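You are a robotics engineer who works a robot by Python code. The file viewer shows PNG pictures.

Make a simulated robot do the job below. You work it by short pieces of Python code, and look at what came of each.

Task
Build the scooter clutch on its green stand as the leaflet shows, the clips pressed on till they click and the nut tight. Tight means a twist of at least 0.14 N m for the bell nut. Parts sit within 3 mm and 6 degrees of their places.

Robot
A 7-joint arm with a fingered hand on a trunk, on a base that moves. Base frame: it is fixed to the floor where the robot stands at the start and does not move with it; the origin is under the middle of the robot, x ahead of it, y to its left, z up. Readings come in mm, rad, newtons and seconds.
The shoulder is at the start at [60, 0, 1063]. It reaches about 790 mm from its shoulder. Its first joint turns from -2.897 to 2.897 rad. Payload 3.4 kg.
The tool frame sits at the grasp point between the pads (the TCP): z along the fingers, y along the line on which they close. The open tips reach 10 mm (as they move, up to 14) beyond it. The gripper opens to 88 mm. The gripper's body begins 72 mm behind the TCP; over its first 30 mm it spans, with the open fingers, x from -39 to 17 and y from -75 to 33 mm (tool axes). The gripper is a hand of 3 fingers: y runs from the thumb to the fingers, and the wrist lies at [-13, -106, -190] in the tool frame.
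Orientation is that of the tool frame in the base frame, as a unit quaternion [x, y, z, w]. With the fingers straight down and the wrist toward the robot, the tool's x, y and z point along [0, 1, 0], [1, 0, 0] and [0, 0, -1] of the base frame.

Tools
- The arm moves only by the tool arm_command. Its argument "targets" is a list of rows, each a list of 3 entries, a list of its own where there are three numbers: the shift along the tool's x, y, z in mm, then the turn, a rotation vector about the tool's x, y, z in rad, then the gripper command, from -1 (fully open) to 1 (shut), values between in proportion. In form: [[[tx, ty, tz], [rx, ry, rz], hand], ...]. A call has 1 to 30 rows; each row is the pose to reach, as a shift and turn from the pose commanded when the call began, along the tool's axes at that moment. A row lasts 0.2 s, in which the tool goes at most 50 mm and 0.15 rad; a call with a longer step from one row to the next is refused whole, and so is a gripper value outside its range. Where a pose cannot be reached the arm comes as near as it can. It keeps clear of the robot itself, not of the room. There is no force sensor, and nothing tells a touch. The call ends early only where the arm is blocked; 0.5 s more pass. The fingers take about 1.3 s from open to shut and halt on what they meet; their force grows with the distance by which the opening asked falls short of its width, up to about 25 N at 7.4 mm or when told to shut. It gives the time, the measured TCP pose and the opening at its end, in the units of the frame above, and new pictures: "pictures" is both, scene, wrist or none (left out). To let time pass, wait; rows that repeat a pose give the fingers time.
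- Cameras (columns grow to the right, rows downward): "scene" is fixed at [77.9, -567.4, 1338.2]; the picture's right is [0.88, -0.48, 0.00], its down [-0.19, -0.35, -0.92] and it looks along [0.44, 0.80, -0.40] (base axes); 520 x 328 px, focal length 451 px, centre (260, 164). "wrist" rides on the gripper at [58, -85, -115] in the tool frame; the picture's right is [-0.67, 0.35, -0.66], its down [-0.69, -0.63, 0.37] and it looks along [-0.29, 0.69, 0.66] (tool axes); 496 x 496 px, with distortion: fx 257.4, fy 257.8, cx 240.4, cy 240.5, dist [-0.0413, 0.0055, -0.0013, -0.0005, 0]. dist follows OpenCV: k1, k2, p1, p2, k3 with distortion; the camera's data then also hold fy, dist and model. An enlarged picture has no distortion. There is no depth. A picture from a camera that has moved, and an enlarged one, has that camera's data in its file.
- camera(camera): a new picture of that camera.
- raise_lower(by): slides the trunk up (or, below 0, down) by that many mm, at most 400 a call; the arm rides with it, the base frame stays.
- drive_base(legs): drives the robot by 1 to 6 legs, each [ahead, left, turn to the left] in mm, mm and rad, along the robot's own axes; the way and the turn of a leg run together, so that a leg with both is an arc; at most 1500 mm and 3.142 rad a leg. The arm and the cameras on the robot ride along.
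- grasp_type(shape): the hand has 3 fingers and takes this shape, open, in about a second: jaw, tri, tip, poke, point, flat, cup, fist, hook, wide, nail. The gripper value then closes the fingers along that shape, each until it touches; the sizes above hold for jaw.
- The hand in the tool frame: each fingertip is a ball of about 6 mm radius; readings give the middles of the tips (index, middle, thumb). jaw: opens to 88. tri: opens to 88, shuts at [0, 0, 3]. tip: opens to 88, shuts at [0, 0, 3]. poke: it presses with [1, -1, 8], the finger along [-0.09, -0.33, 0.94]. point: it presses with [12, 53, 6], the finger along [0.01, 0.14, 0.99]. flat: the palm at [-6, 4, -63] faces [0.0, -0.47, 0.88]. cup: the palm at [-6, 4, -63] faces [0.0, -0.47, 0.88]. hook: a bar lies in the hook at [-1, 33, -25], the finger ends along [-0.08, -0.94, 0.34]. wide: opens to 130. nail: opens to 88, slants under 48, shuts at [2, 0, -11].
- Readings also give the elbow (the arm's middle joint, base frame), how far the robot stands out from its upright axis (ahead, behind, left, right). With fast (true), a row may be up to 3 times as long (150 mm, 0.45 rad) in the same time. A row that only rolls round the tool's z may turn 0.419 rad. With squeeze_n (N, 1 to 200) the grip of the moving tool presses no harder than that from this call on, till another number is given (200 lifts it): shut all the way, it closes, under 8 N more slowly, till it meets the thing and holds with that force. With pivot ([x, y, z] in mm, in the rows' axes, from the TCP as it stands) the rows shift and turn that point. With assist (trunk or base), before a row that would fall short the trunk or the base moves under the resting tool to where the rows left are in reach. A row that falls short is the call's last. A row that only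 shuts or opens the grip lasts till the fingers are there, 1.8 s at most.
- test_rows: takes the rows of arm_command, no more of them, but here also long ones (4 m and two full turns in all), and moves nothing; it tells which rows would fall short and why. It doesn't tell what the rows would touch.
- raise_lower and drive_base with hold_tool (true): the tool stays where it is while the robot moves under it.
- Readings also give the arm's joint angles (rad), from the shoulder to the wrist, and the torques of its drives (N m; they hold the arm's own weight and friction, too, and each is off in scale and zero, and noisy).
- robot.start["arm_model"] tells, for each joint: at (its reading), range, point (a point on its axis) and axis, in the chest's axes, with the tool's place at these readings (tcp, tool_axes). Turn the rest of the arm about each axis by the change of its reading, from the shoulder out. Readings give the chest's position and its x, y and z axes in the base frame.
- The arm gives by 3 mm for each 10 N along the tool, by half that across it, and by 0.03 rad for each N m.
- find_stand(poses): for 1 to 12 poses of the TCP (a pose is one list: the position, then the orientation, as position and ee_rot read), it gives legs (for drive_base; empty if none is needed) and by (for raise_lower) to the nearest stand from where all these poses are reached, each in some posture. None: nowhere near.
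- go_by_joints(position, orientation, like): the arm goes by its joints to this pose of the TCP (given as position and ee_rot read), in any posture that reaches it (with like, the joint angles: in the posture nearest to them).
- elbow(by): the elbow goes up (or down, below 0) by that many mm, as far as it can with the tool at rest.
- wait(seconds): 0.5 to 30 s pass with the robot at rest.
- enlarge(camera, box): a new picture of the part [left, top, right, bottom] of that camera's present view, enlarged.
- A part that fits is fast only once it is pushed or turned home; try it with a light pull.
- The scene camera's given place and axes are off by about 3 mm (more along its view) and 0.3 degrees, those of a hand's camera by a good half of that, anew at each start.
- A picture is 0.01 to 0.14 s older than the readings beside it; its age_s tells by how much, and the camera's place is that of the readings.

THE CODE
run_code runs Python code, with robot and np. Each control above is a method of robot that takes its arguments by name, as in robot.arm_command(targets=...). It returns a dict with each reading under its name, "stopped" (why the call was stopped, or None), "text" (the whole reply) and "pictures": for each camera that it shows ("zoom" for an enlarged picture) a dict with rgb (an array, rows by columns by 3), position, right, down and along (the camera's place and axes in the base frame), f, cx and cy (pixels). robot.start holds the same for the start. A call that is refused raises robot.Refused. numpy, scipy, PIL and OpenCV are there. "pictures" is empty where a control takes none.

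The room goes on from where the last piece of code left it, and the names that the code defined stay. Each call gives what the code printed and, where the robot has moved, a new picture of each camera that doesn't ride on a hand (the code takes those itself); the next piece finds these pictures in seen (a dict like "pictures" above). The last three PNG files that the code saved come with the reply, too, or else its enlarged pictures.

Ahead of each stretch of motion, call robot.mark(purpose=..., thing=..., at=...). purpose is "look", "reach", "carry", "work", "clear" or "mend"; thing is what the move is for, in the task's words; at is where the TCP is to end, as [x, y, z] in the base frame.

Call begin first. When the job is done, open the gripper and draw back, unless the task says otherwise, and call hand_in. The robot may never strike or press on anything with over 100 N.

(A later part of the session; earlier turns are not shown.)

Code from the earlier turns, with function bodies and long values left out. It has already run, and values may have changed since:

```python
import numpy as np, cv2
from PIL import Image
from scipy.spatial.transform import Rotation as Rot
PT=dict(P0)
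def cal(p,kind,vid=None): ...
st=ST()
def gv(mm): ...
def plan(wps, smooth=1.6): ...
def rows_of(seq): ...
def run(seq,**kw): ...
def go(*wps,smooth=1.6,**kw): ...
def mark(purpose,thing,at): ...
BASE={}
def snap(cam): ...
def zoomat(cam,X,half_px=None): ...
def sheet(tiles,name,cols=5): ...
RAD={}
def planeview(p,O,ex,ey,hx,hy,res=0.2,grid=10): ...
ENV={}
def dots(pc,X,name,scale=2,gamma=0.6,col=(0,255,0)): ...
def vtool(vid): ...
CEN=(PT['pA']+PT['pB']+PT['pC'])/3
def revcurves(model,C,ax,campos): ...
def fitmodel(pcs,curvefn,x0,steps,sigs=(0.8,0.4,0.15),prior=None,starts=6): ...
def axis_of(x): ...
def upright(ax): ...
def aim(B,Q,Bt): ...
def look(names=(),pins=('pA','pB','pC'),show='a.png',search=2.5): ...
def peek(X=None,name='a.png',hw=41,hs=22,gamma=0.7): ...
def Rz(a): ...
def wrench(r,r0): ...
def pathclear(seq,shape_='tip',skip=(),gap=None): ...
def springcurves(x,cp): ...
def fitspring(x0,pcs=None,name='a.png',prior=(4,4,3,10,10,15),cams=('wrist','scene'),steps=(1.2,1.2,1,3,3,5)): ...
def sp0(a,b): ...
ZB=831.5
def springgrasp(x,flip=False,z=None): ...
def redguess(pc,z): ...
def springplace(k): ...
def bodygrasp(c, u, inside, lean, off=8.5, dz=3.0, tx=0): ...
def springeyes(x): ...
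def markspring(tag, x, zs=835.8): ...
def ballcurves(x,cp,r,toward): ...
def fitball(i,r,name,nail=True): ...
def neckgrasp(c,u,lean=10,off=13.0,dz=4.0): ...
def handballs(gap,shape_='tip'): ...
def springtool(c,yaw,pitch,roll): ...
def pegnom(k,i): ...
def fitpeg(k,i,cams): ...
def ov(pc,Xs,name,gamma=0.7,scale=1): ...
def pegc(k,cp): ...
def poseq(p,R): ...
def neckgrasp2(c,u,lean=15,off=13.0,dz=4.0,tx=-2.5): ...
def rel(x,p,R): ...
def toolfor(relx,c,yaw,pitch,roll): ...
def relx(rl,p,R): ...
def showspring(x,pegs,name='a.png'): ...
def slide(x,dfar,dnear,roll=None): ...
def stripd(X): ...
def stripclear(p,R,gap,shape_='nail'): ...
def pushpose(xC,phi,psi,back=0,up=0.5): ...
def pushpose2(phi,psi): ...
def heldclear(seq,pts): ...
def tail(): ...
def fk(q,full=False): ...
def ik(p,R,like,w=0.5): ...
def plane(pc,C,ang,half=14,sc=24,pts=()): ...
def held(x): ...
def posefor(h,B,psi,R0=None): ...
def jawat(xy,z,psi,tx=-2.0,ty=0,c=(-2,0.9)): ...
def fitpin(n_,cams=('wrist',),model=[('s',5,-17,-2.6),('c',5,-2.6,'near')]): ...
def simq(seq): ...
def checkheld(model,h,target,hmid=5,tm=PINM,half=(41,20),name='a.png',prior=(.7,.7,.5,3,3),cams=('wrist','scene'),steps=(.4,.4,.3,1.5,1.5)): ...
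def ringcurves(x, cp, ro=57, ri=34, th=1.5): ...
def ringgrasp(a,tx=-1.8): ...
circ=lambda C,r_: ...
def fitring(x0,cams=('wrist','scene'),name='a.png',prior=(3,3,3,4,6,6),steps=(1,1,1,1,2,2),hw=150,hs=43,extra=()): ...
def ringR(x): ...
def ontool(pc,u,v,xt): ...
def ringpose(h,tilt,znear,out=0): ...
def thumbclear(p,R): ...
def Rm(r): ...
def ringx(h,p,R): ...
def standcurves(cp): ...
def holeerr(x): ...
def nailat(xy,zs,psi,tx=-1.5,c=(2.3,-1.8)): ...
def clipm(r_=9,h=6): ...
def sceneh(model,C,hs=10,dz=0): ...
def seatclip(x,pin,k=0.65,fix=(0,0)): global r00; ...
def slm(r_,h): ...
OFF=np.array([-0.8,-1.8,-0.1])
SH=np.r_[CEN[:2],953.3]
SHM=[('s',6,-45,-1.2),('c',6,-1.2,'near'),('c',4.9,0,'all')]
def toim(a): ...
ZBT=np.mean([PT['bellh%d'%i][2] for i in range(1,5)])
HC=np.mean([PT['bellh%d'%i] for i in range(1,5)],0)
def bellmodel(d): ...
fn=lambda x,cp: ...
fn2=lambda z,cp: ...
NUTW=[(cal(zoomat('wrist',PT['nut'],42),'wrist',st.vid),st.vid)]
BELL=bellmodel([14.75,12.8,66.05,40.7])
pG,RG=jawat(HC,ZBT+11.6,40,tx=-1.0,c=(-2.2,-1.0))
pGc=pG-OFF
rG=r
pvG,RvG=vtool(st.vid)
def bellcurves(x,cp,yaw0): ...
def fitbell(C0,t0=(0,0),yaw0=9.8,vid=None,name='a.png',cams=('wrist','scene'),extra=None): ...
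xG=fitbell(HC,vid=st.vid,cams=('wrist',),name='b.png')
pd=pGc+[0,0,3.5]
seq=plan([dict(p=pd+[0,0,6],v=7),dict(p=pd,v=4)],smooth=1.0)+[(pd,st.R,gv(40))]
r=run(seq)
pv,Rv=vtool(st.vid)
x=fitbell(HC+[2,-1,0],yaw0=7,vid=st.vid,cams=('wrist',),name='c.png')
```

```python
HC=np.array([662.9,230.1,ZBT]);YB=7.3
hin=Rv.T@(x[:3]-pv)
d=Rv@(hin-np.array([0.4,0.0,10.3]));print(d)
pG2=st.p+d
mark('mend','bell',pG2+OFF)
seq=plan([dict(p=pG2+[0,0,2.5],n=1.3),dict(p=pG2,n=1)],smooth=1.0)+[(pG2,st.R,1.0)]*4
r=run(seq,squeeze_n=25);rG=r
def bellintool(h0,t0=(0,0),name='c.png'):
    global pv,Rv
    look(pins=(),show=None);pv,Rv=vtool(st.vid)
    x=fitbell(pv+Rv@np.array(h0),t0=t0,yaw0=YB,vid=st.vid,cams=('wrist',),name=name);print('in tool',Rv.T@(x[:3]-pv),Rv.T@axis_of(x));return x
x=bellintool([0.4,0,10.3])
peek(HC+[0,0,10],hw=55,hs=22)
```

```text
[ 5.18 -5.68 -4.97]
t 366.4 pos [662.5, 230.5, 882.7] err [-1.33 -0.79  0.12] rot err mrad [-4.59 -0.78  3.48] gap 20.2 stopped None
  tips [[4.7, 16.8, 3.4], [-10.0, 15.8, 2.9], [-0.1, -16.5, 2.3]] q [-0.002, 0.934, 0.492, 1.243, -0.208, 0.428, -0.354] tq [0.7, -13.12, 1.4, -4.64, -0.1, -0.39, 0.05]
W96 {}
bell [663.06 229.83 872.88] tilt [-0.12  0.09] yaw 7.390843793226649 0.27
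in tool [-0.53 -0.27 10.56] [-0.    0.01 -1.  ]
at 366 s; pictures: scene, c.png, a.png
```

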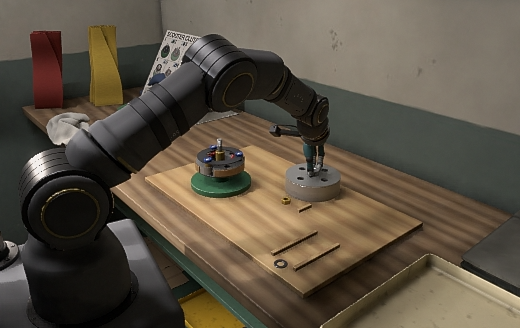

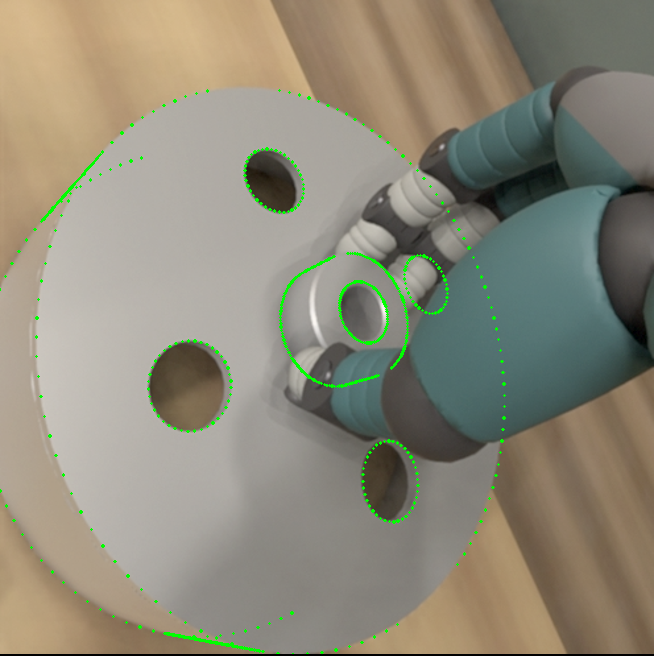

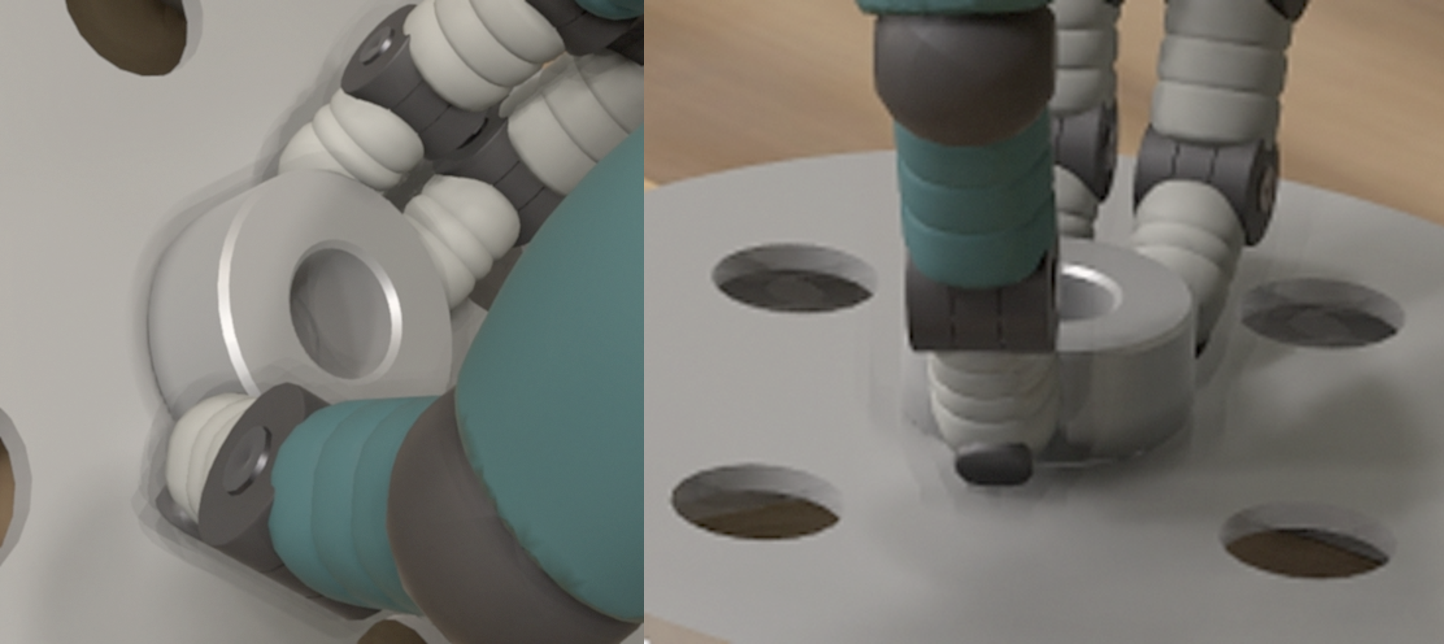

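```python
mark('carry','bell',st.p+[0,0,12])
r=go(dict(p=pG2+[0,0,4],v=4),dict(p=pG2+[0,0,12],v=8),smooth=1.0)
print(wrench(r,rG))
import time
S=[]
for k in range(2):
    look(pins=(),show=None);pv,Rv=vtool(st.vid)
    pc=cal(zoomat('wrist',pv+Rv@np.array([0,0,12.]),130),'wrist',st.vid);S.append((pc,pv,Rv))
    print(robot.camera(camera='wrist')['text'][:80])
for pc,pv,Rv in S:
    x,s=fitmodel([pc],lambda x,cp:bellcurves(x,cp,YB),list(pv+Rv@np.array([0,0,12.]))+[0,0,0],[.7,.7,.7,.8,.8,1.],sigs=(1.5,.7,.35))
    print('in tool',Rv.T@(x[:3]-pv),Rv.T@axis_of(x),x[3:],s)
ov(pc,[(bellcurves(x,np.array(pc['position']),YB)[0],(0,255,0))],'c.png',scale=1.5)
peek(HC+[0,0,20],hw=55,hs=22)
```

```text
t 367.6 pos [663.7, 230.2, 892.9] err [-0.13 -1.09 -1.68] rot err mrad [-5.55  1.89  1.68] gap 19.6 stopped None
  tips [[5.4, 16.1, 3.0], [-9.5, 15.7, 3.1], [-0.1, -16.5, 2.3]] q [0.002, 0.911, 0.496, 1.243, -0.202, 0.45, -0.349] tq [0.61, -17.23, 4.05, -6.78, 0.34, -0.96, 0.06]
[ 3.26  1.3  -8.28  0.69 -3.59 -0.42]
W97 {}
taken
W98 {}
taken
in tool [-1.42 -0.36 11.45] [ 0.    0.01 -1.  ] [-0.39  0.23 -1.24] 0.24168364643084214
in tool [-1.42 -0.38 11.41] [ 0.    0.01 -1.  ] [-0.4   0.18 -1.16] 0.24124156039625644
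at 368 s; pictures: scene, c.png, a.png
```

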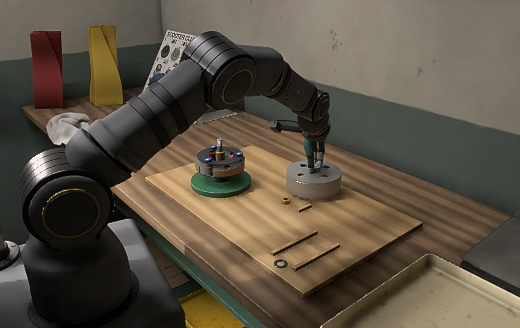

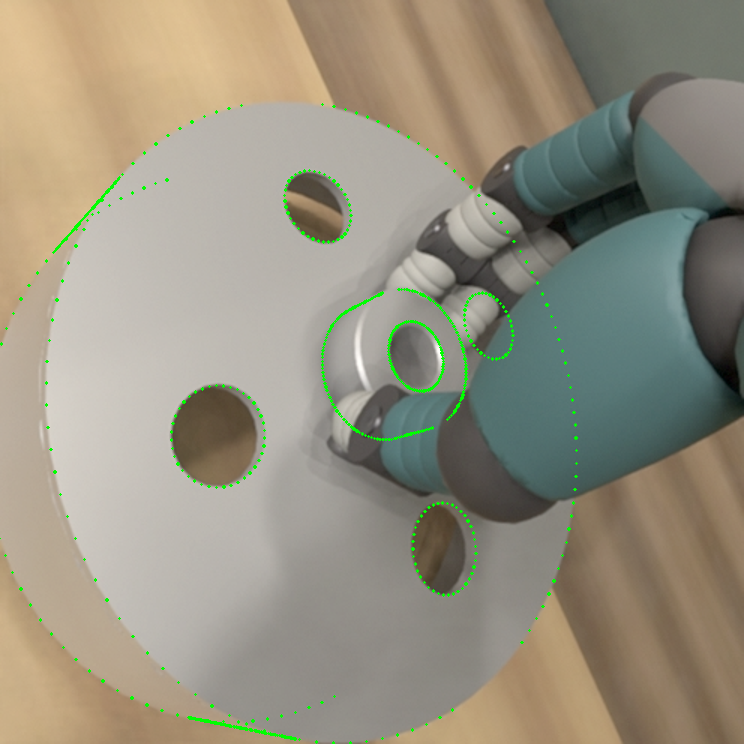

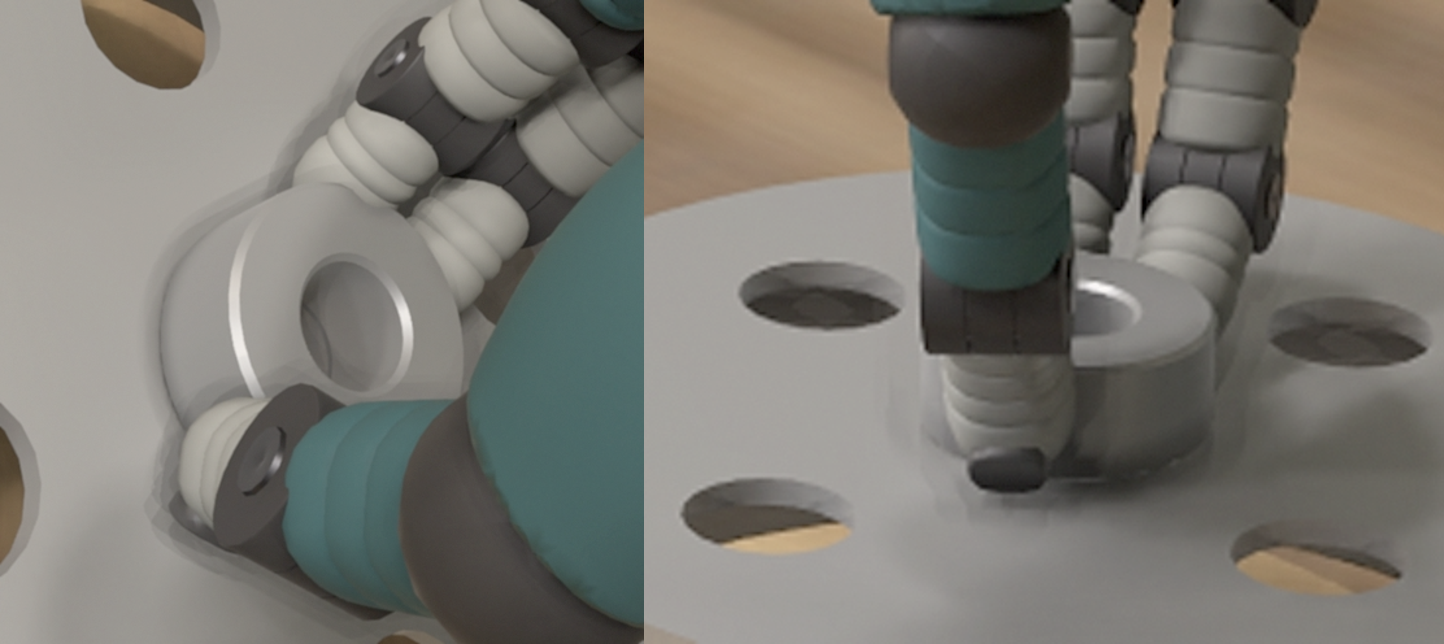

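```python
hB=(Rv.T@(x[:3]-pv),Rv.T@(axis_of(x)/np.linalg.norm(axis_of(x))))
for k in('bell','hub'):ENV.pop(k,None)
OFF=np.array([-0.4,-1.6,-1.5])
RH=Rz(6)@st.R if False else Rot.from_euler('z',6,degrees=True).as_matrix()@st.R
RH=upright(np.array([np.tan(np.radians(-0.4)),np.tan(np.radians(0.2)),1]))@RH
pH=np.r_[CEN[:2],953.3+40.7+8]-RH@hB[0]-OFF
p0=st.p.copy();dv=pH-p0;dv[2]=0
seq=plan([dict(p=p0+[0,0,18],v=14),dict(p=p0+dv*0.12+[0,0,60],v=26),dict(p=p0+dv*0.38+[0,0,102],v=30),dict(p=np.r_[(p0+dv*0.66)[:2],pH[2]+3],R=RH,v=30),dict(p=np.r_[(p0+dv*0.92)[:2],pH[2]+1],v=26),dict(p=pH,v=13)],smooth=2.2)
rim=[(hB[0]+np.array([66*np.cos(a),66*np.sin(a),40.7]),0) for a in np.linspace(0,6.28,73)]
print(len(seq),heldclear(seq,rim),robot.test_rows(targets=rows_of(seq))['text'][:60])
for i,(p,R,g) in enumerate(seq): print(i,np.round(p,0),round(np.linalg.norm(p[:2]-CEN[:2])),round(p[2]-53.6))
```

```text
14 (11.6, 'shaft', 9) every row is in reach
fingertips at the last pose, as now be
0 [664. 231. 898.] 226 844
1 [663. 232. 908.] 224 854
2 [656. 236. 926.] 217 872
3 [645. 245. 946.] 203 892
4 [629. 256. 965.] 183 911
5 [610. 269. 982.] 160 928
6 [589. 284. 996.] 134 943
7 [ 567.  299. 1007.] 107 954
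8 [ 544.  315. 1014.] 80 961
9 [ 523.  330. 1017.] 54 963
10 [ 503.  344. 1016.] 30 963
11 [ 488.  355. 1016.] 11 962
12 [ 480.  360. 1015.] 2 961
13 [ 477.  362. 1015.] 3 961
at 368 s; pictures: scene
```

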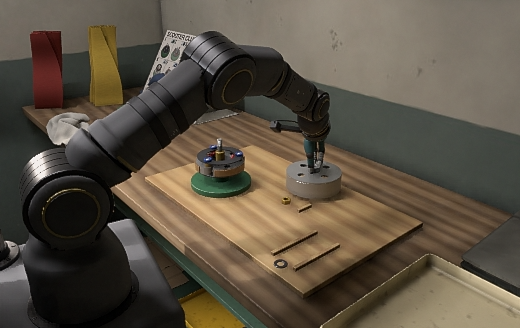

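```python
mark('carry','bell',pH+OFF)
r=run(seq)
look(pins=(),show=None);pv,Rv=vtool(st.vid);print(pv-st.p)
YB=12.1
Image.fromarray(BASE['wrist']['rgb']).resize((992,992)).save('w.png')
x=fitbell(pv+Rv@hB[0],yaw0=YB,vid=st.vid,cams=('wrist',),name='c.png');print('in tool',Rv.T@(x[:3]-pv),Rv.T@axis_of(x))
xs=fitbell(pv+Rv@hB[0],yaw0=YB,cams=('scene',),name='a.png',extra=lambda cp:revcurves(SHM,SH,[0,0,1],cp)[0])
```

```text
t 371.1 pos [476.5, 361.1, 1015.3] err [-0.97 -0.94  0.38] rot err mrad [-6.78  1.37  3.65] gap 18.9 stopped None
  tips [[5.4, 16.1, 3.0], [-9.5, 15.7, 3.1], [-0.1, -16.5, 2.3]] q [-0.305, 0.346, 0.503, 1.684, -0.232, 0.501, 0.089] tq [0.58, -12.73, 2.05, -8.01, 0.12, -1.1, 0.07]
W99 {}
[-2.44 -0.65  0.37]
bell [ 476.01  360.23 1003.4 ] tilt [ 0.44 -0.79] yaw 12.715269939030204 0.24
in tool [-1.6  -0.28 11.88] [-0.01  0.01 -1.  ]
bell [ 477.16  358.99 1003.33] tilt [ 0.41 -0.8 ] yaw 12.642409154083442 0.33
at 371 s; pictures: scene, w.png, c.png, a.png
```

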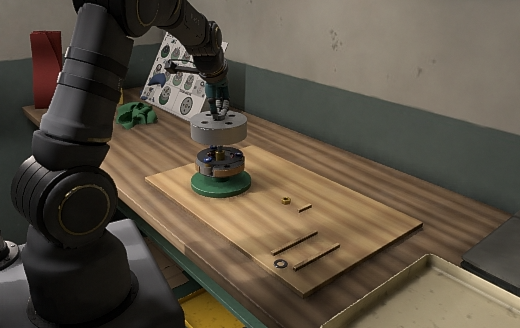

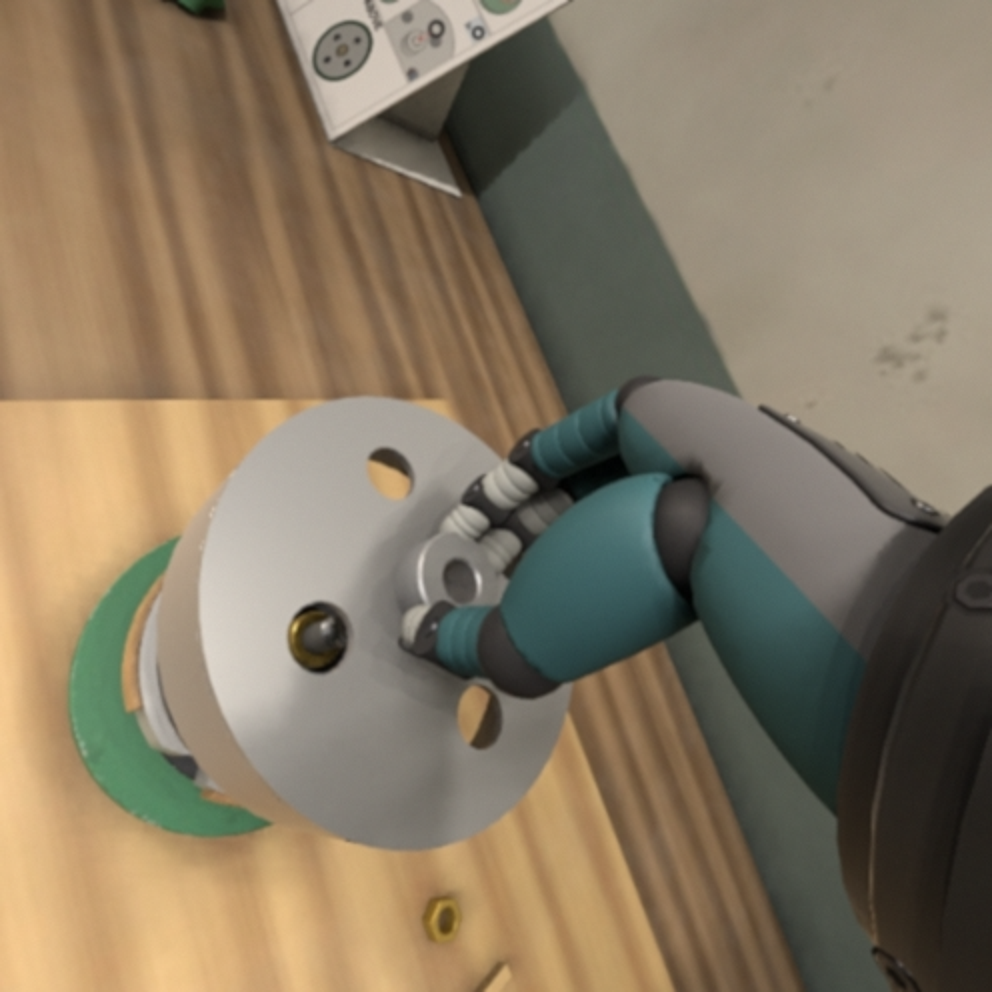

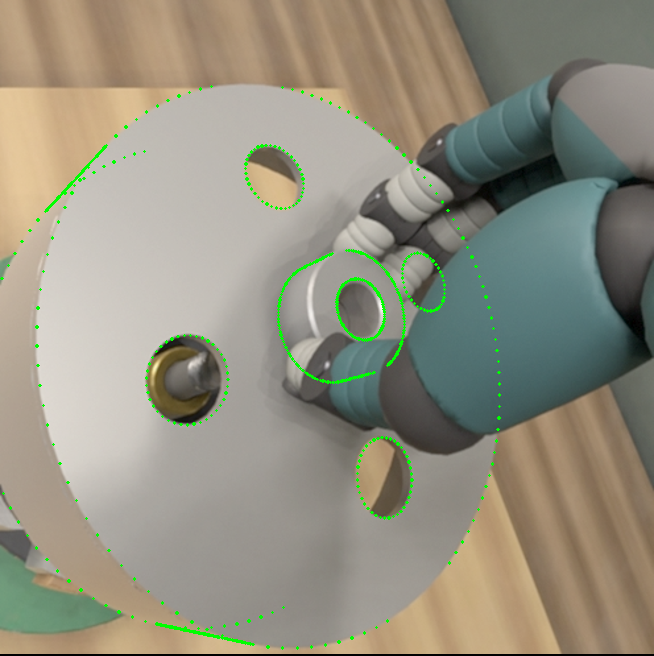

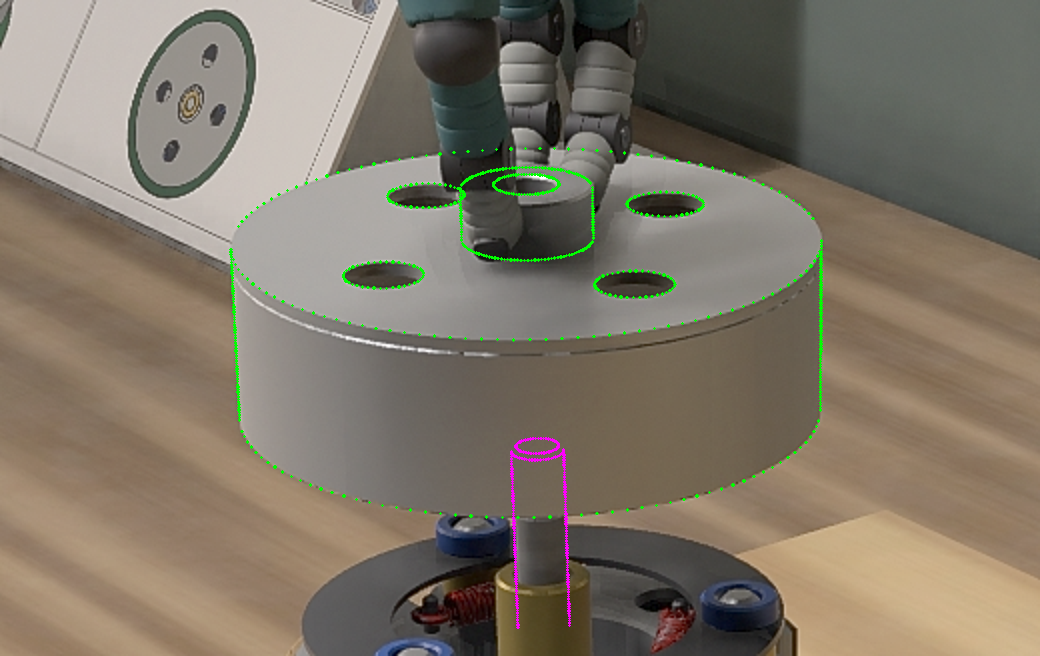

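```python
ST=np.r_[CEN[:2],921.4]
pc=cal(zoomat('wrist',ST,20),'wrist',st.vid);cp=np.array(pc['position'])
M=[('c',10.82,-0.7,'near'),('c',7.1,0,'near'),('s',6,2,12)]
fn=lambda z,cp:revcurves(M,ST+[z[0],z[1],0],[0,0,1],cp)
z,s=fitmodel([pc],fn,[0,0],[.8,.8],sigs=(.6,.3,.15));print('sleeve seen at',z,s)
a=ov(pc,[(fn(z,cp)[0],(0,255,0)),(revcurves(SHM,SH+[z[0],z[1],0],[0,0,1],cp)[0],(255,0,255))],None,gamma=.6,scale=1.3)
# nut hexagon: first from the close view, then here
def hexcurves(x,cp,af=None,h=None,zb=None):
    C=np.array([x[0],x[1],0.]);R_=af/np.sqrt(3);A=np.radians(x[2]+30+60*np.arange(7));V=C+R_*np.c_[np.cos(A),np.sin(A),0*A];Ps=[];Ts=[]
    t=np.linspace(.12,.88,12)[:,None]
    vis=[(cp-V[i])[:2]@(V[i]+V[i+1]-2*C)[:2]>0 for i in range(6)]
    for i in range(6):
        T=(V[i+1]-V[i])/R_
        Ps.append(V[i]+t*(V[i+1]-V[i])+[0,0,zb+(0.3 if vis[i] else h-0.5)]);Ts.append(np.repeat(T[None],12,0))
        if vis[i]!=vis[i-1]: Ps.append(V[i]+[0,0,zb]+t*[0,0,h]);Ts.append(np.repeat([[0,0,1.]],12,0))
    return np.concatenate(Ps),np.concatenate(Ts)
pn=NUTW[0][0];psn=cal(zoomat('scene',PT['nut']-[0,0,4],14),'scene')
best=None
for y0 in(0,15,30,45):
    xn,s=fitmodel([pn,psn],lambda x,cp:hexcurves(x,cp,x[3],x[4],ZB),list(PT['nut'][:2])+[y0,19,10],[.5,.5,4,.4,.5],starts=3)
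    if best is None or s>best[1]:best=(xn,s)
xn=best[0];print('nut',best,PT['nut'])
b=ov(pn,[(hexcurves(xn,np.array(pn['position']),xn[3],xn[4],ZB)[0],(0,255,0))],None,scale=1.3)
c=ov(psn,[(hexcurves(xn,np.array(psn['position']),xn[3],xn[4],ZB)[0],(0,255,0))],'b.png',scale=1.5)
pn2=cal(zoomat('wrist',PT['nut'],24),'wrist',st.vid)
x2,s=fitmodel([pn2],lambda x,cp:hexcurves(np.r_[x,xn[2]],cp,xn[3],xn[4],ZB),xn[:2],[1,1]);print('nut seen at',x2-xn[:2],s)
d=ov(pn2,[(hexcurves(np.r_[x2,xn[2]],np.array(pn2['position']),xn[3],xn[4],ZB)[0],(0,255,0))],None,scale=1.3)
sheet([a,b,d],'a.png')
```

```text
sleeve seen at [-0.28  0.39] 0.3912582541670996
nut (array([571.08, 203.07,  13.24,  19.05,   9.78]), np.float64(0.3124637062167508)) [571.22 203.59 840.54]
nut seen at [-1.24  0.98] 0.3045842057228733
at 371 s; pictures: b.png, a.png
```

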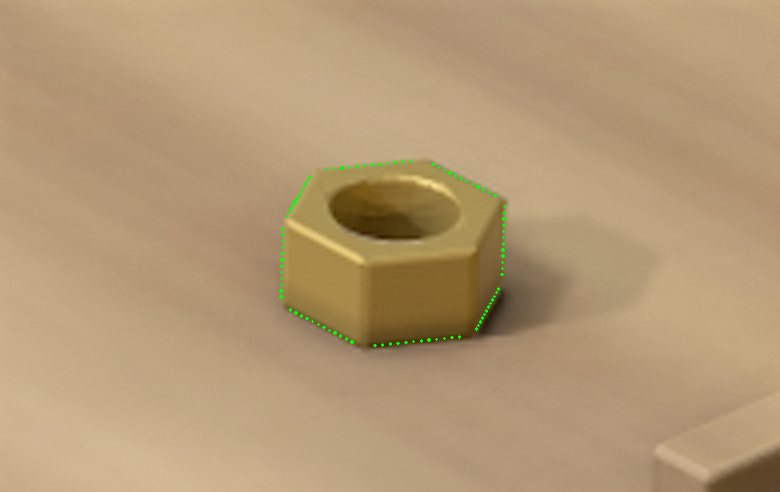

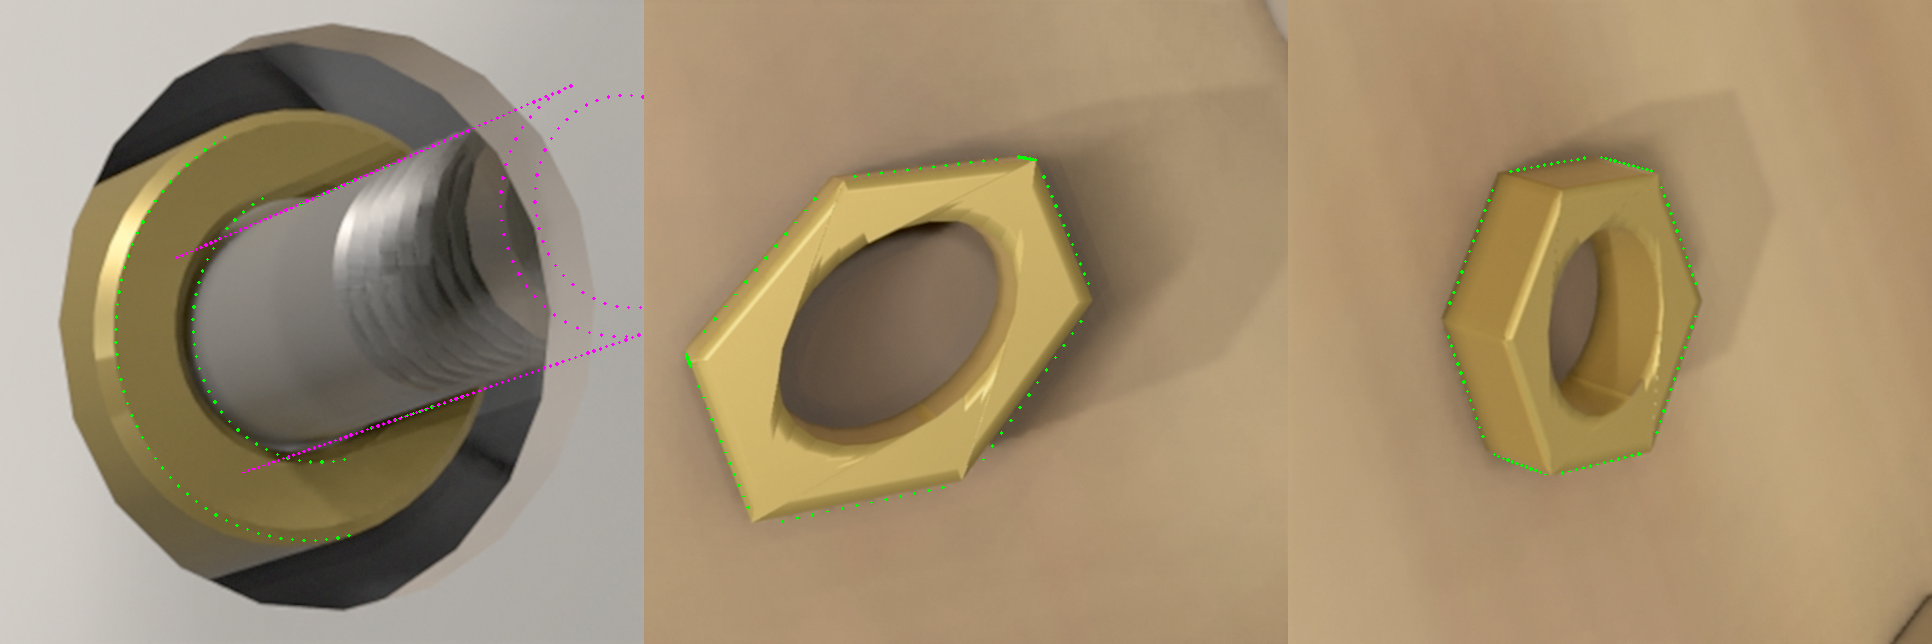

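```python
B=np.array([477.2,359.4,1003.3]);Q=upright(axis_of(np.r_[0,0,0,0.43,-0.8]))
p1,R1=aim(B,Q,np.r_[CEN[:2]+[0.1,0.2],961.5])
mark('carry','bell',p1+OFF)
r=go(dict(p=p1+[0,0,8],R=R1,v=18),dict(p=p1,v=8),smooth=1.4);r1=r
look(pins=(),show=None);pv,Rv=vtool(st.vid);print(pv-st.p)
x=fitbell(pv+Rv@hB[0],yaw0=YB,vid=st.vid,cams=('wrist',),name='c.png');print('in tool',Rv.T@(x[:3]-pv),Rv.T@axis_of(x))
xs=fitbell(np.r_[CEN[:2],961.5],yaw0=YB,cams=('scene',),name='a.png',extra=lambda cp:revcurves(SHM,SH,[0,0,1],cp)[0])
pn2=cal(zoomat('wrist',PT['nut'],24),'wrist',st.vid)
x2,s=fitmodel([pn2],lambda x,cp:hexcurves(np.r_[x,xn[2]],cp,xn[3],xn[4],ZB),xn[:2],[1,1]);print('nut seen at',x2-xn[:2],s)
Image.fromarray(BASE['wrist']['rgb']).resize((992,992)).save('w.png')
```

```text
t 372.4 pos [477.4, 362.9, 973.9] err [-0.77  0.53  0.81] rot err mrad [-2.15  1.87  5.4 ] gap 18.9 stopped None
  tips [[5.4, 16.1, 3.0], [-9.5, 15.7, 3.1], [-0.1, -16.5, 2.3]] q [-0.367, 0.405, 0.44, 1.735, -0.309, 0.396, 0.152] tq [0.47, -12.52, 1.75, -7.29, -0.01, -1.22, 0.07]
W100 {}
[ 0.43 -1.64  0.82]
bell [479.72 359.38 961.94] tilt [ 0.26 -0.22] yaw 12.534388600101385 0.23
in tool [-1.66 -0.26 11.98] [-0.01  0.01 -1.  ]
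bell [477.68 359.49 961.96] tilt [ 0.38 -0.44] yaw 12.819518980887437 0.35
nut seen at [ 2.29 -1.09] 0.32485982355591886
at 372 s; pictures: scene, c.png, a.png, w.png
```

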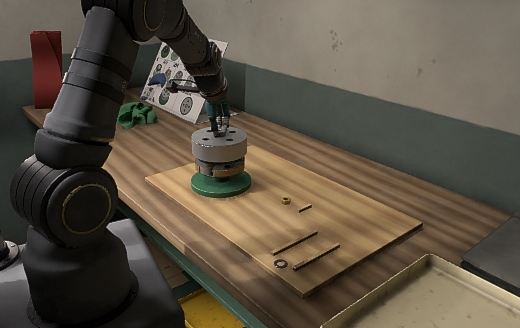

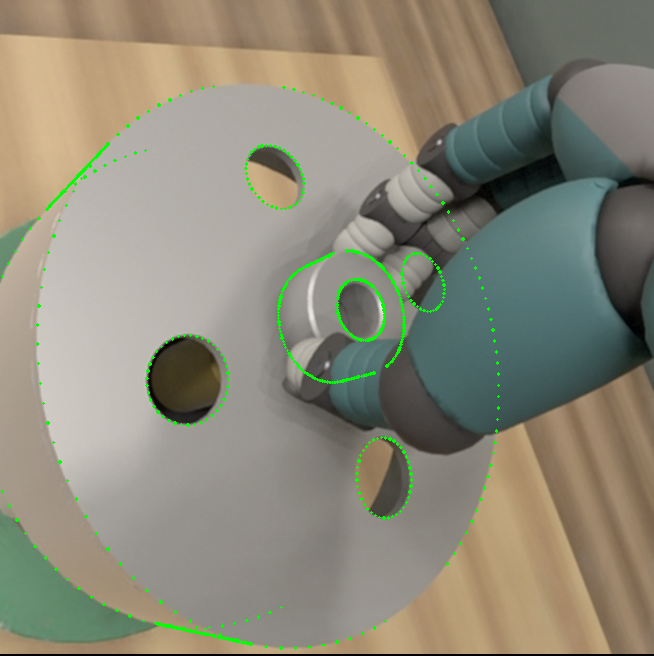

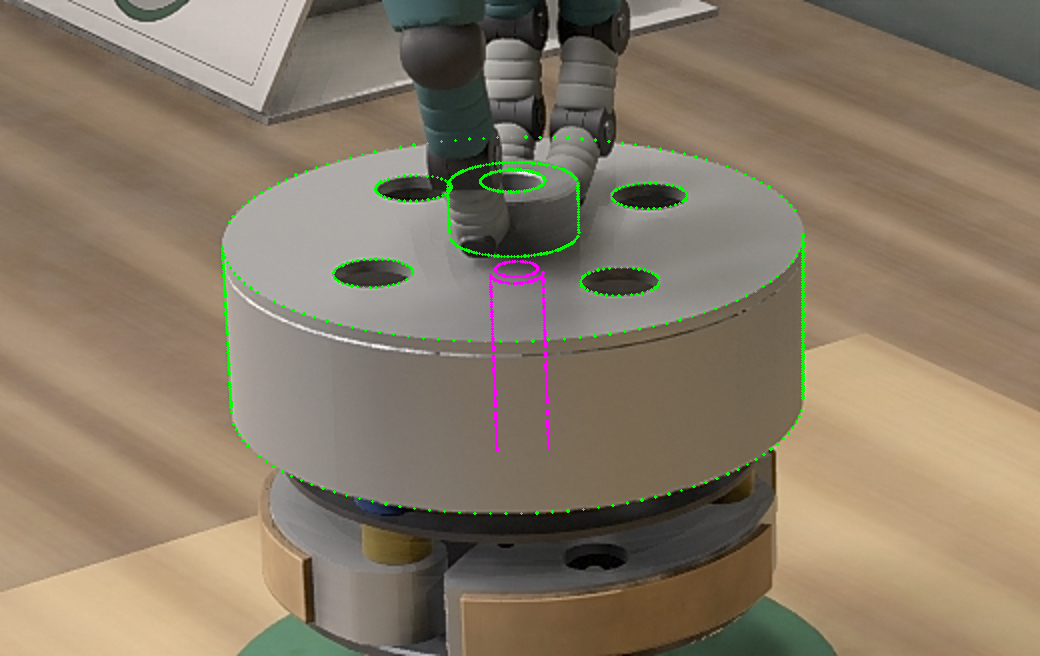

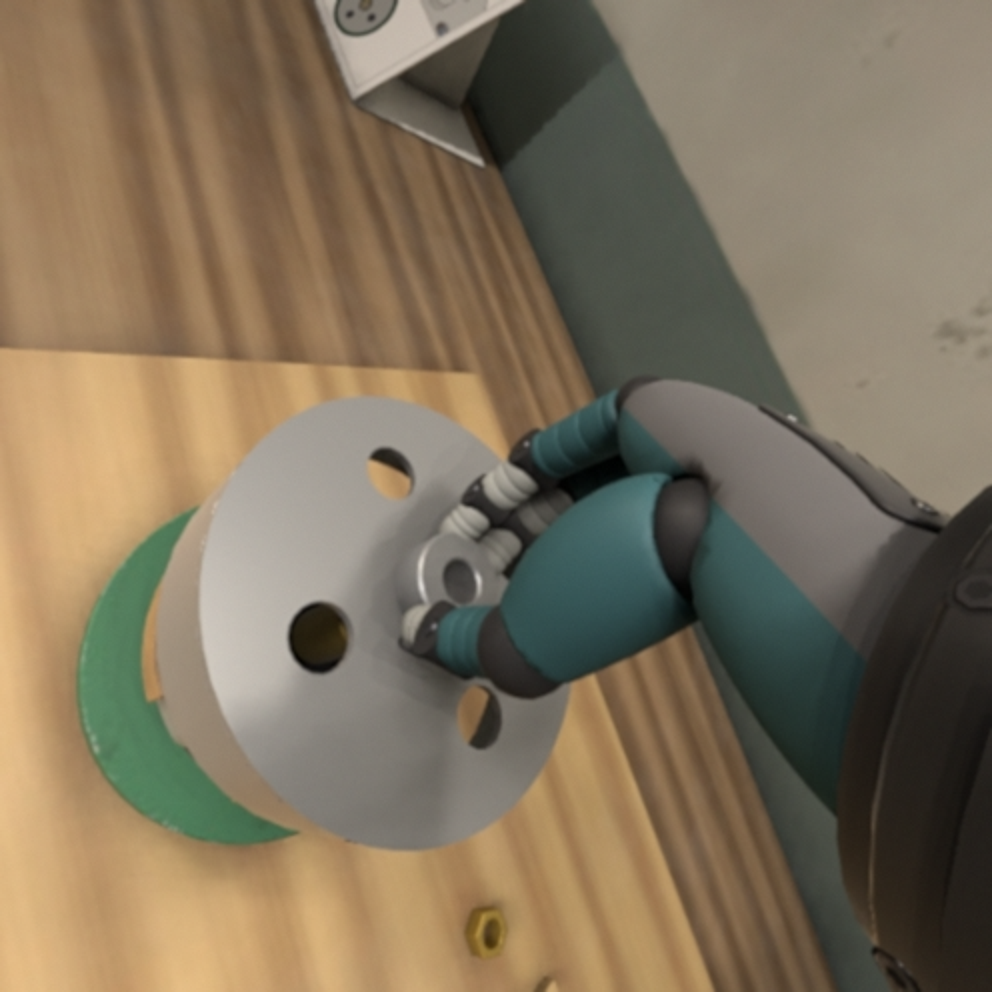

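```python
B=np.array([477.6,359.8,961.8]);Q=upright(axis_of(np.r_[0,0,0,0.3,-0.3]))
p2,R2=aim(B,Q,np.r_[CEN[:2],949.5])
r=go(dict(p=p2+[0,0,8],R=R2,v=5),dict(p=p2,v=4.5),smooth=1.0)
print(wrench(r,r1))
xs=fitbell(np.r_[CEN[:2],950],yaw0=YB,cams=('scene',),name='a.png',extra=lambda cp:revcurves(SHM,SH,[0,0,1],cp)[0]) if snap('scene') else None
```

```text
t 373.5 pos [477.7, 361.6, 960.5] err [-0.69 -0.39 -0.28] rot err mrad [-5.49  1.95  5.32] gap 18.9 stopped None
  tips [[5.4, 16.1, 3.0], [-9.5, 15.7, 3.1], [-0.1, -16.5, 2.3]] q [-0.396, 0.421, 0.407, 1.752, -0.34, 0.361, 0.182] tq [-0.08, -12.61, 1.63, -7.28, -0.05, -1.18, 0.15]
[ 0.79 -1.36  0.31 -1.07 -0.45  0.52]
bell [477.44 358.04 949.66] tilt [ 0.21 -0.35] yaw 12.3249581152193 0.35
at 373 s; pictures: scene, a.png
```

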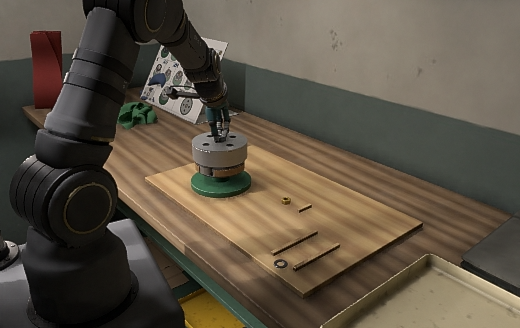

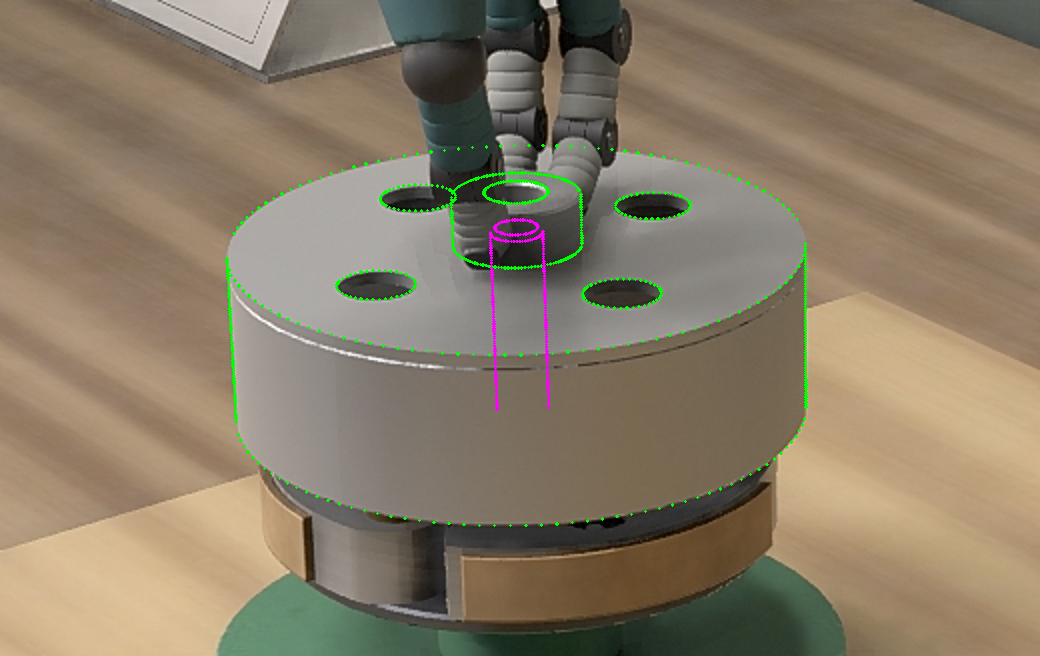

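```python
p3=p2+[0,0.3,924.0-949.6]
r=go(dict(p=p3+[0,0,5],v=7),dict(p=p3,v=4),smooth=1.0)
print(wrench(r,r1))
snap('scene');xs=fitbell(np.r_[CEN[:2],924.5],yaw0=YB,cams=('scene',),name='a.png',extra=lambda cp:revcurves(SHM,SH,[0,0,1],cp)[0])
peek(SH-[0,0,18],name='b.png',hw=55,hs=22)
```

```text
t 375.1 pos [476.4, 362.2, 937.9] err [-1.99 -0.09  2.72] rot err mrad [-5.49  1.95  5.32] gap 18.7 stopped None
  tips [[5.4, 16.1, 3.0], [-9.5, 15.7, 3.1], [-0.1, -16.5, 2.3]] q [-0.438, 0.461, 0.358, 1.775, -0.379, 0.293, 0.222] tq [0.54, -12.02, 1.61, -6.42, 0.03, -1.0, 0.06]
[ 1.45  1.85  0.95  1.66 -1.39 -0.15]
bell [478.4  360.72 923.93] tilt [ 0.08 -0.13] yaw 12.518513939376115 0.33
at 375 s; pictures: scene, a.png, b.png
```

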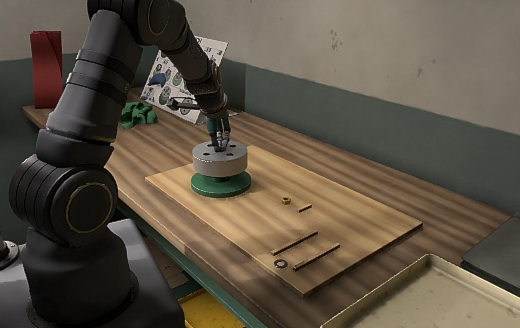

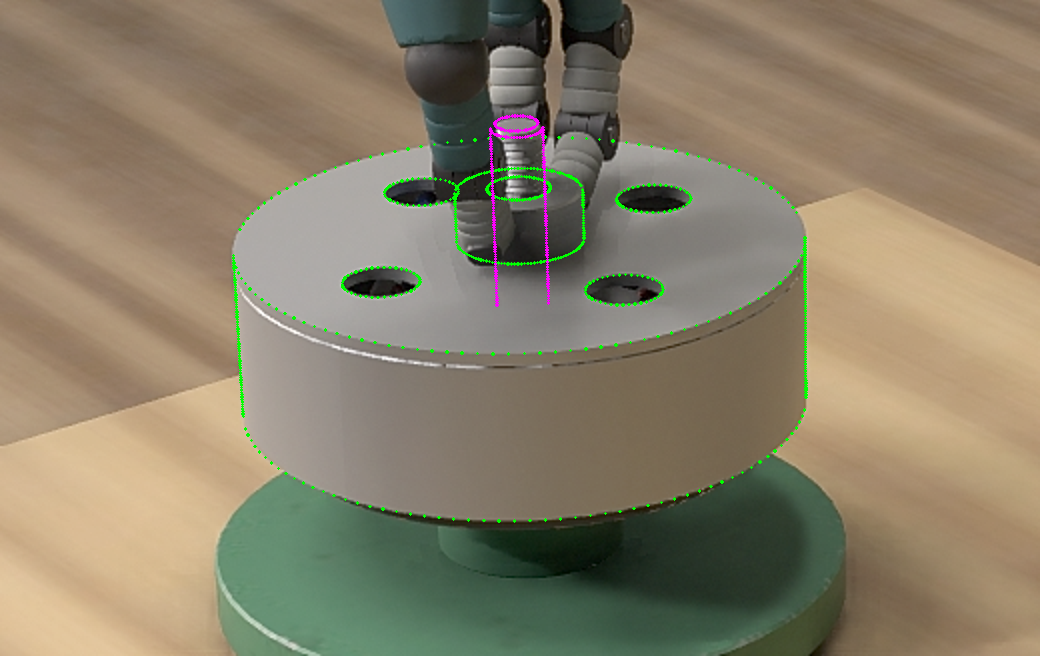

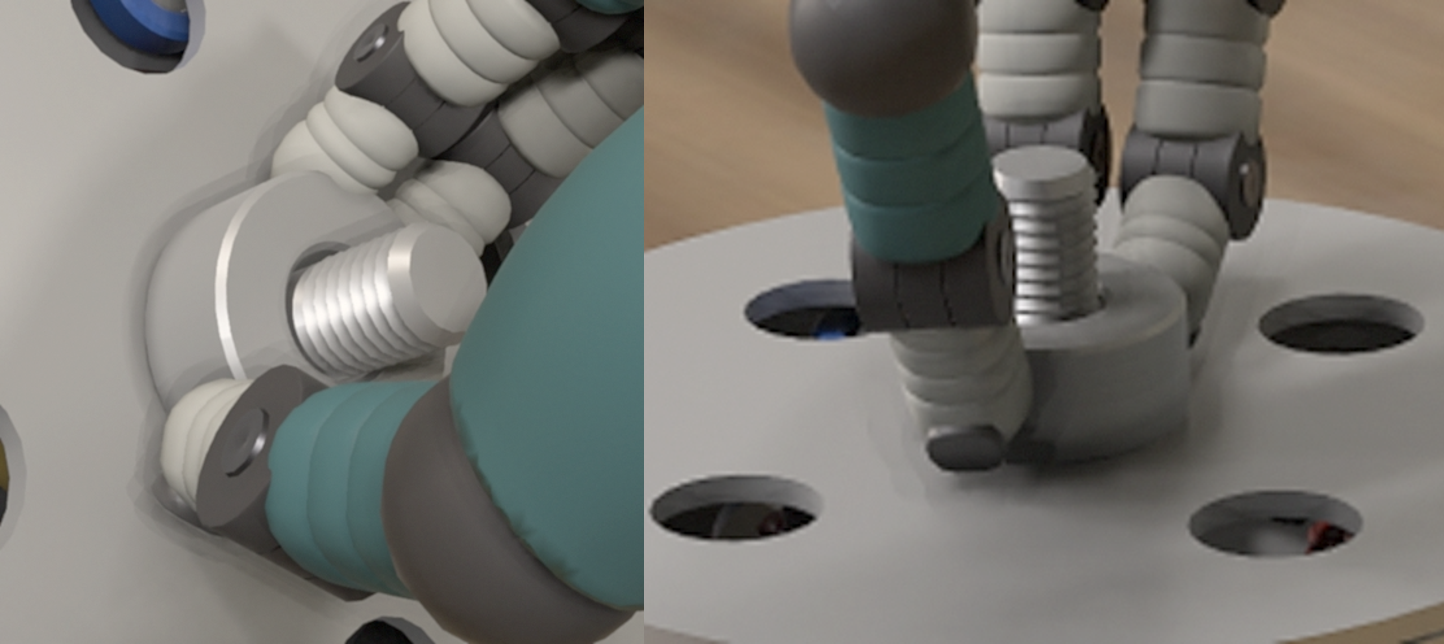

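```python
print(PT['washer'],RAD.get('washer'))
ps=cal(zoomat('scene',PT['washer'],30),'scene')
im=planeview(ps,np.r_[PT['washer'][:2],ZB],[0,-1,0],[-1,0,0],55,55,res=0.14);im.save('a.png')
dots(ps,[],'b.png',scale=2)
```

```text
[439.39   9.57 832.57] 6.6
at 375 s; pictures: a.png, b.png
```

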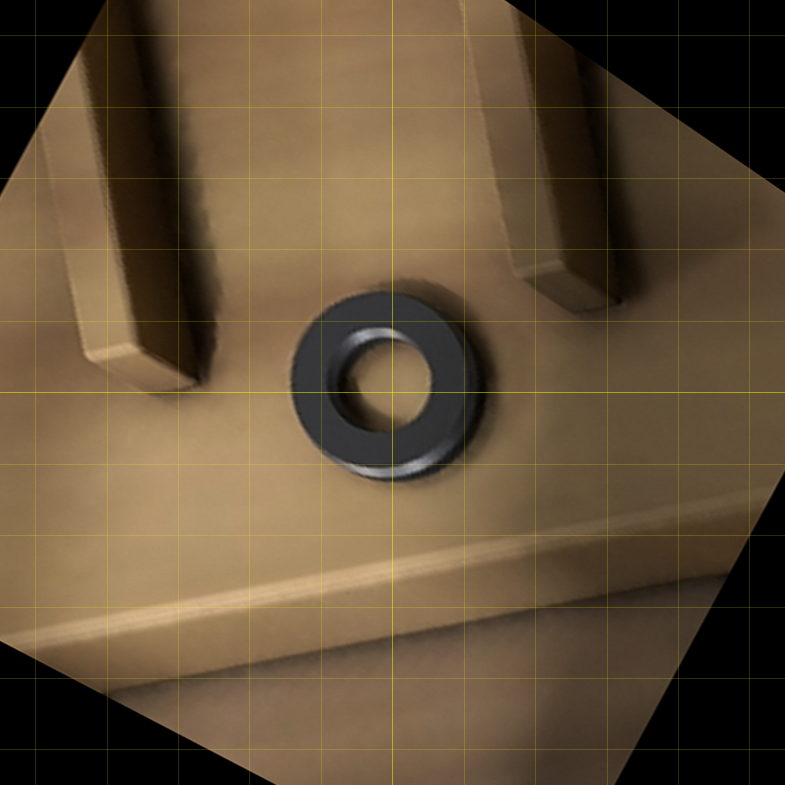

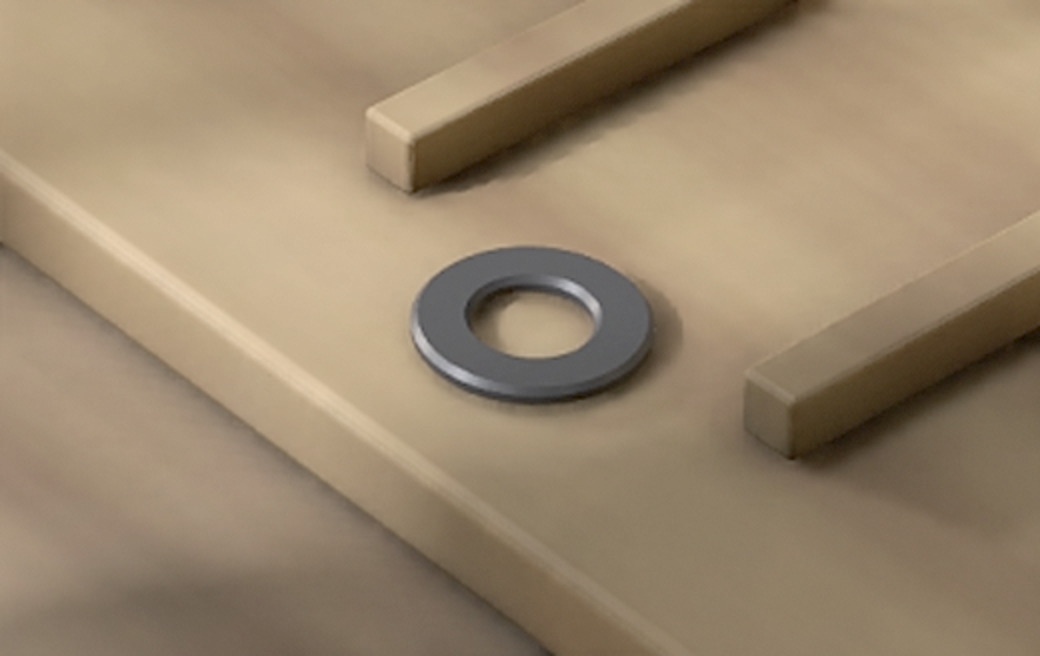

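```python
ENV['bell']=(CEN[:2],66,924.6);ENV['hub']=(CEN[:2],14.8,937.4)
for k in ['pA','pB','pC','pa','pb','pc','plate','spA','spB','spC','ring','clA','clB','clC','shoes','sleeve']:ENV.pop(k,None)
OFF=np.array([-0.5,-1.2,0.])
for psi in(5,15,25):
    pW,RW=nailat(PT['washer'],ZB,psi,tx=-2)
    print(psi,stripclear(pW,RW,34),np.round(ik(pW,RW,np.array(st.last['joint angles']))[0],2))
pW,RW=nailat(PT['washer'],ZB,15,tx=-2)
pHov=pW+[0,0,30]-OFF;p0=st.p.copy()
seq=[(p0+[0,0,0.5],st.R,gv(40))]+plan([dict(p=p0+[0,0,34],v=22,g=gv(44)),dict(p=p0+[-5,-50,42],g=gv(50)),dict(p=p0+[-15,-150,20],g=gv(66),v=46),dict(p=pHov+[5,35,22],R=RW,g=-1,v=46),dict(p=pHov,v=28)])
seq=[(p,R,min(g,gv(40))) for p,R,g in seq]
print(len(seq),pathclear(seq[2:],'jaw'),robot.test_rows(targets=rows_of(seq))['text'][:100]);print(np.round(simq(seq),2))
```

```text
5 {'thumb': 31.9, 'index': 16.7, 'middle': 9.6, 'flange': 88.3, 'cam': 122.4, 'tk': 40.4, 'ik': 16.4} [ 0.03  0.29 -0.04  2.57 -0.28 -0.4   0.14]
15 {'thumb': 31.9, 'index': 16.7, 'middle': 12.3, 'flange': 86.1, 'cam': 126.5, 'tk': 41.0, 'ik': 16.8} [ 0.15  0.3  -0.    2.54 -0.66 -0.42  0.28]
25 {'thumb': 28.9, 'index': 10.2, 'middle': 13.5, 'flange': 83.9, 'cam': 130.7, 'tk': 37.0, 'ik': 9.5} [ 0.24  0.33  0.02  2.5  -1.01 -0.46  0.43]
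15 [(7.0, 'thumb', 'hub', 0), (12.9, 'thumb', 'shaft', 1), (13.9, 'index', 'shaft', 2)] every row is in reach
fingertips at the last pose, as now bent (base frame): [[457.0, 16.0, 857.0], 
[[-0.45  0.47  0.34  1.77 -0.39  0.29  0.23]
 [-0.44  0.46  0.35  1.77 -0.38  0.3   0.23]
 [-0.43  0.44  0.37  1.76 -0.37  0.32  0.21]
 [-0.41  0.42  0.39  1.75 -0.35  0.35  0.19]
 [-0.35  0.38  0.43  1.78 -0.3   0.37  0.14]
 [-0.19  0.3   0.52  1.89 -0.19  0.34 -0.01]
 [ 0.05  0.22  0.66  2.02 -0.    0.3  -0.25]
 [ 0.35  0.17  0.85  2.14  0.25  0.27 -0.57]
 [ 0.62  0.12  1.02  2.26  0.5   0.22 -0.83]
 [ 0.97  0.13  1.28  2.37  0.64  0.13 -0.95]
 [ 1.2   0.19  1.42  2.45  0.64  0.01 -0.96]
 [ 1.29  0.27  1.39  2.52  0.61 -0.1  -0.96]
 [ 1.33  0.36  1.32  2.56  0.55 -0.18 -0.99]
 [ 1.36  0.45  1.25  2.56  0.47 -0.21 -1.03]
 [ 1.37  0.48  1.23  2.56  0.45 -0.22 -1.05]]
at 375 s; pictures: scene
```

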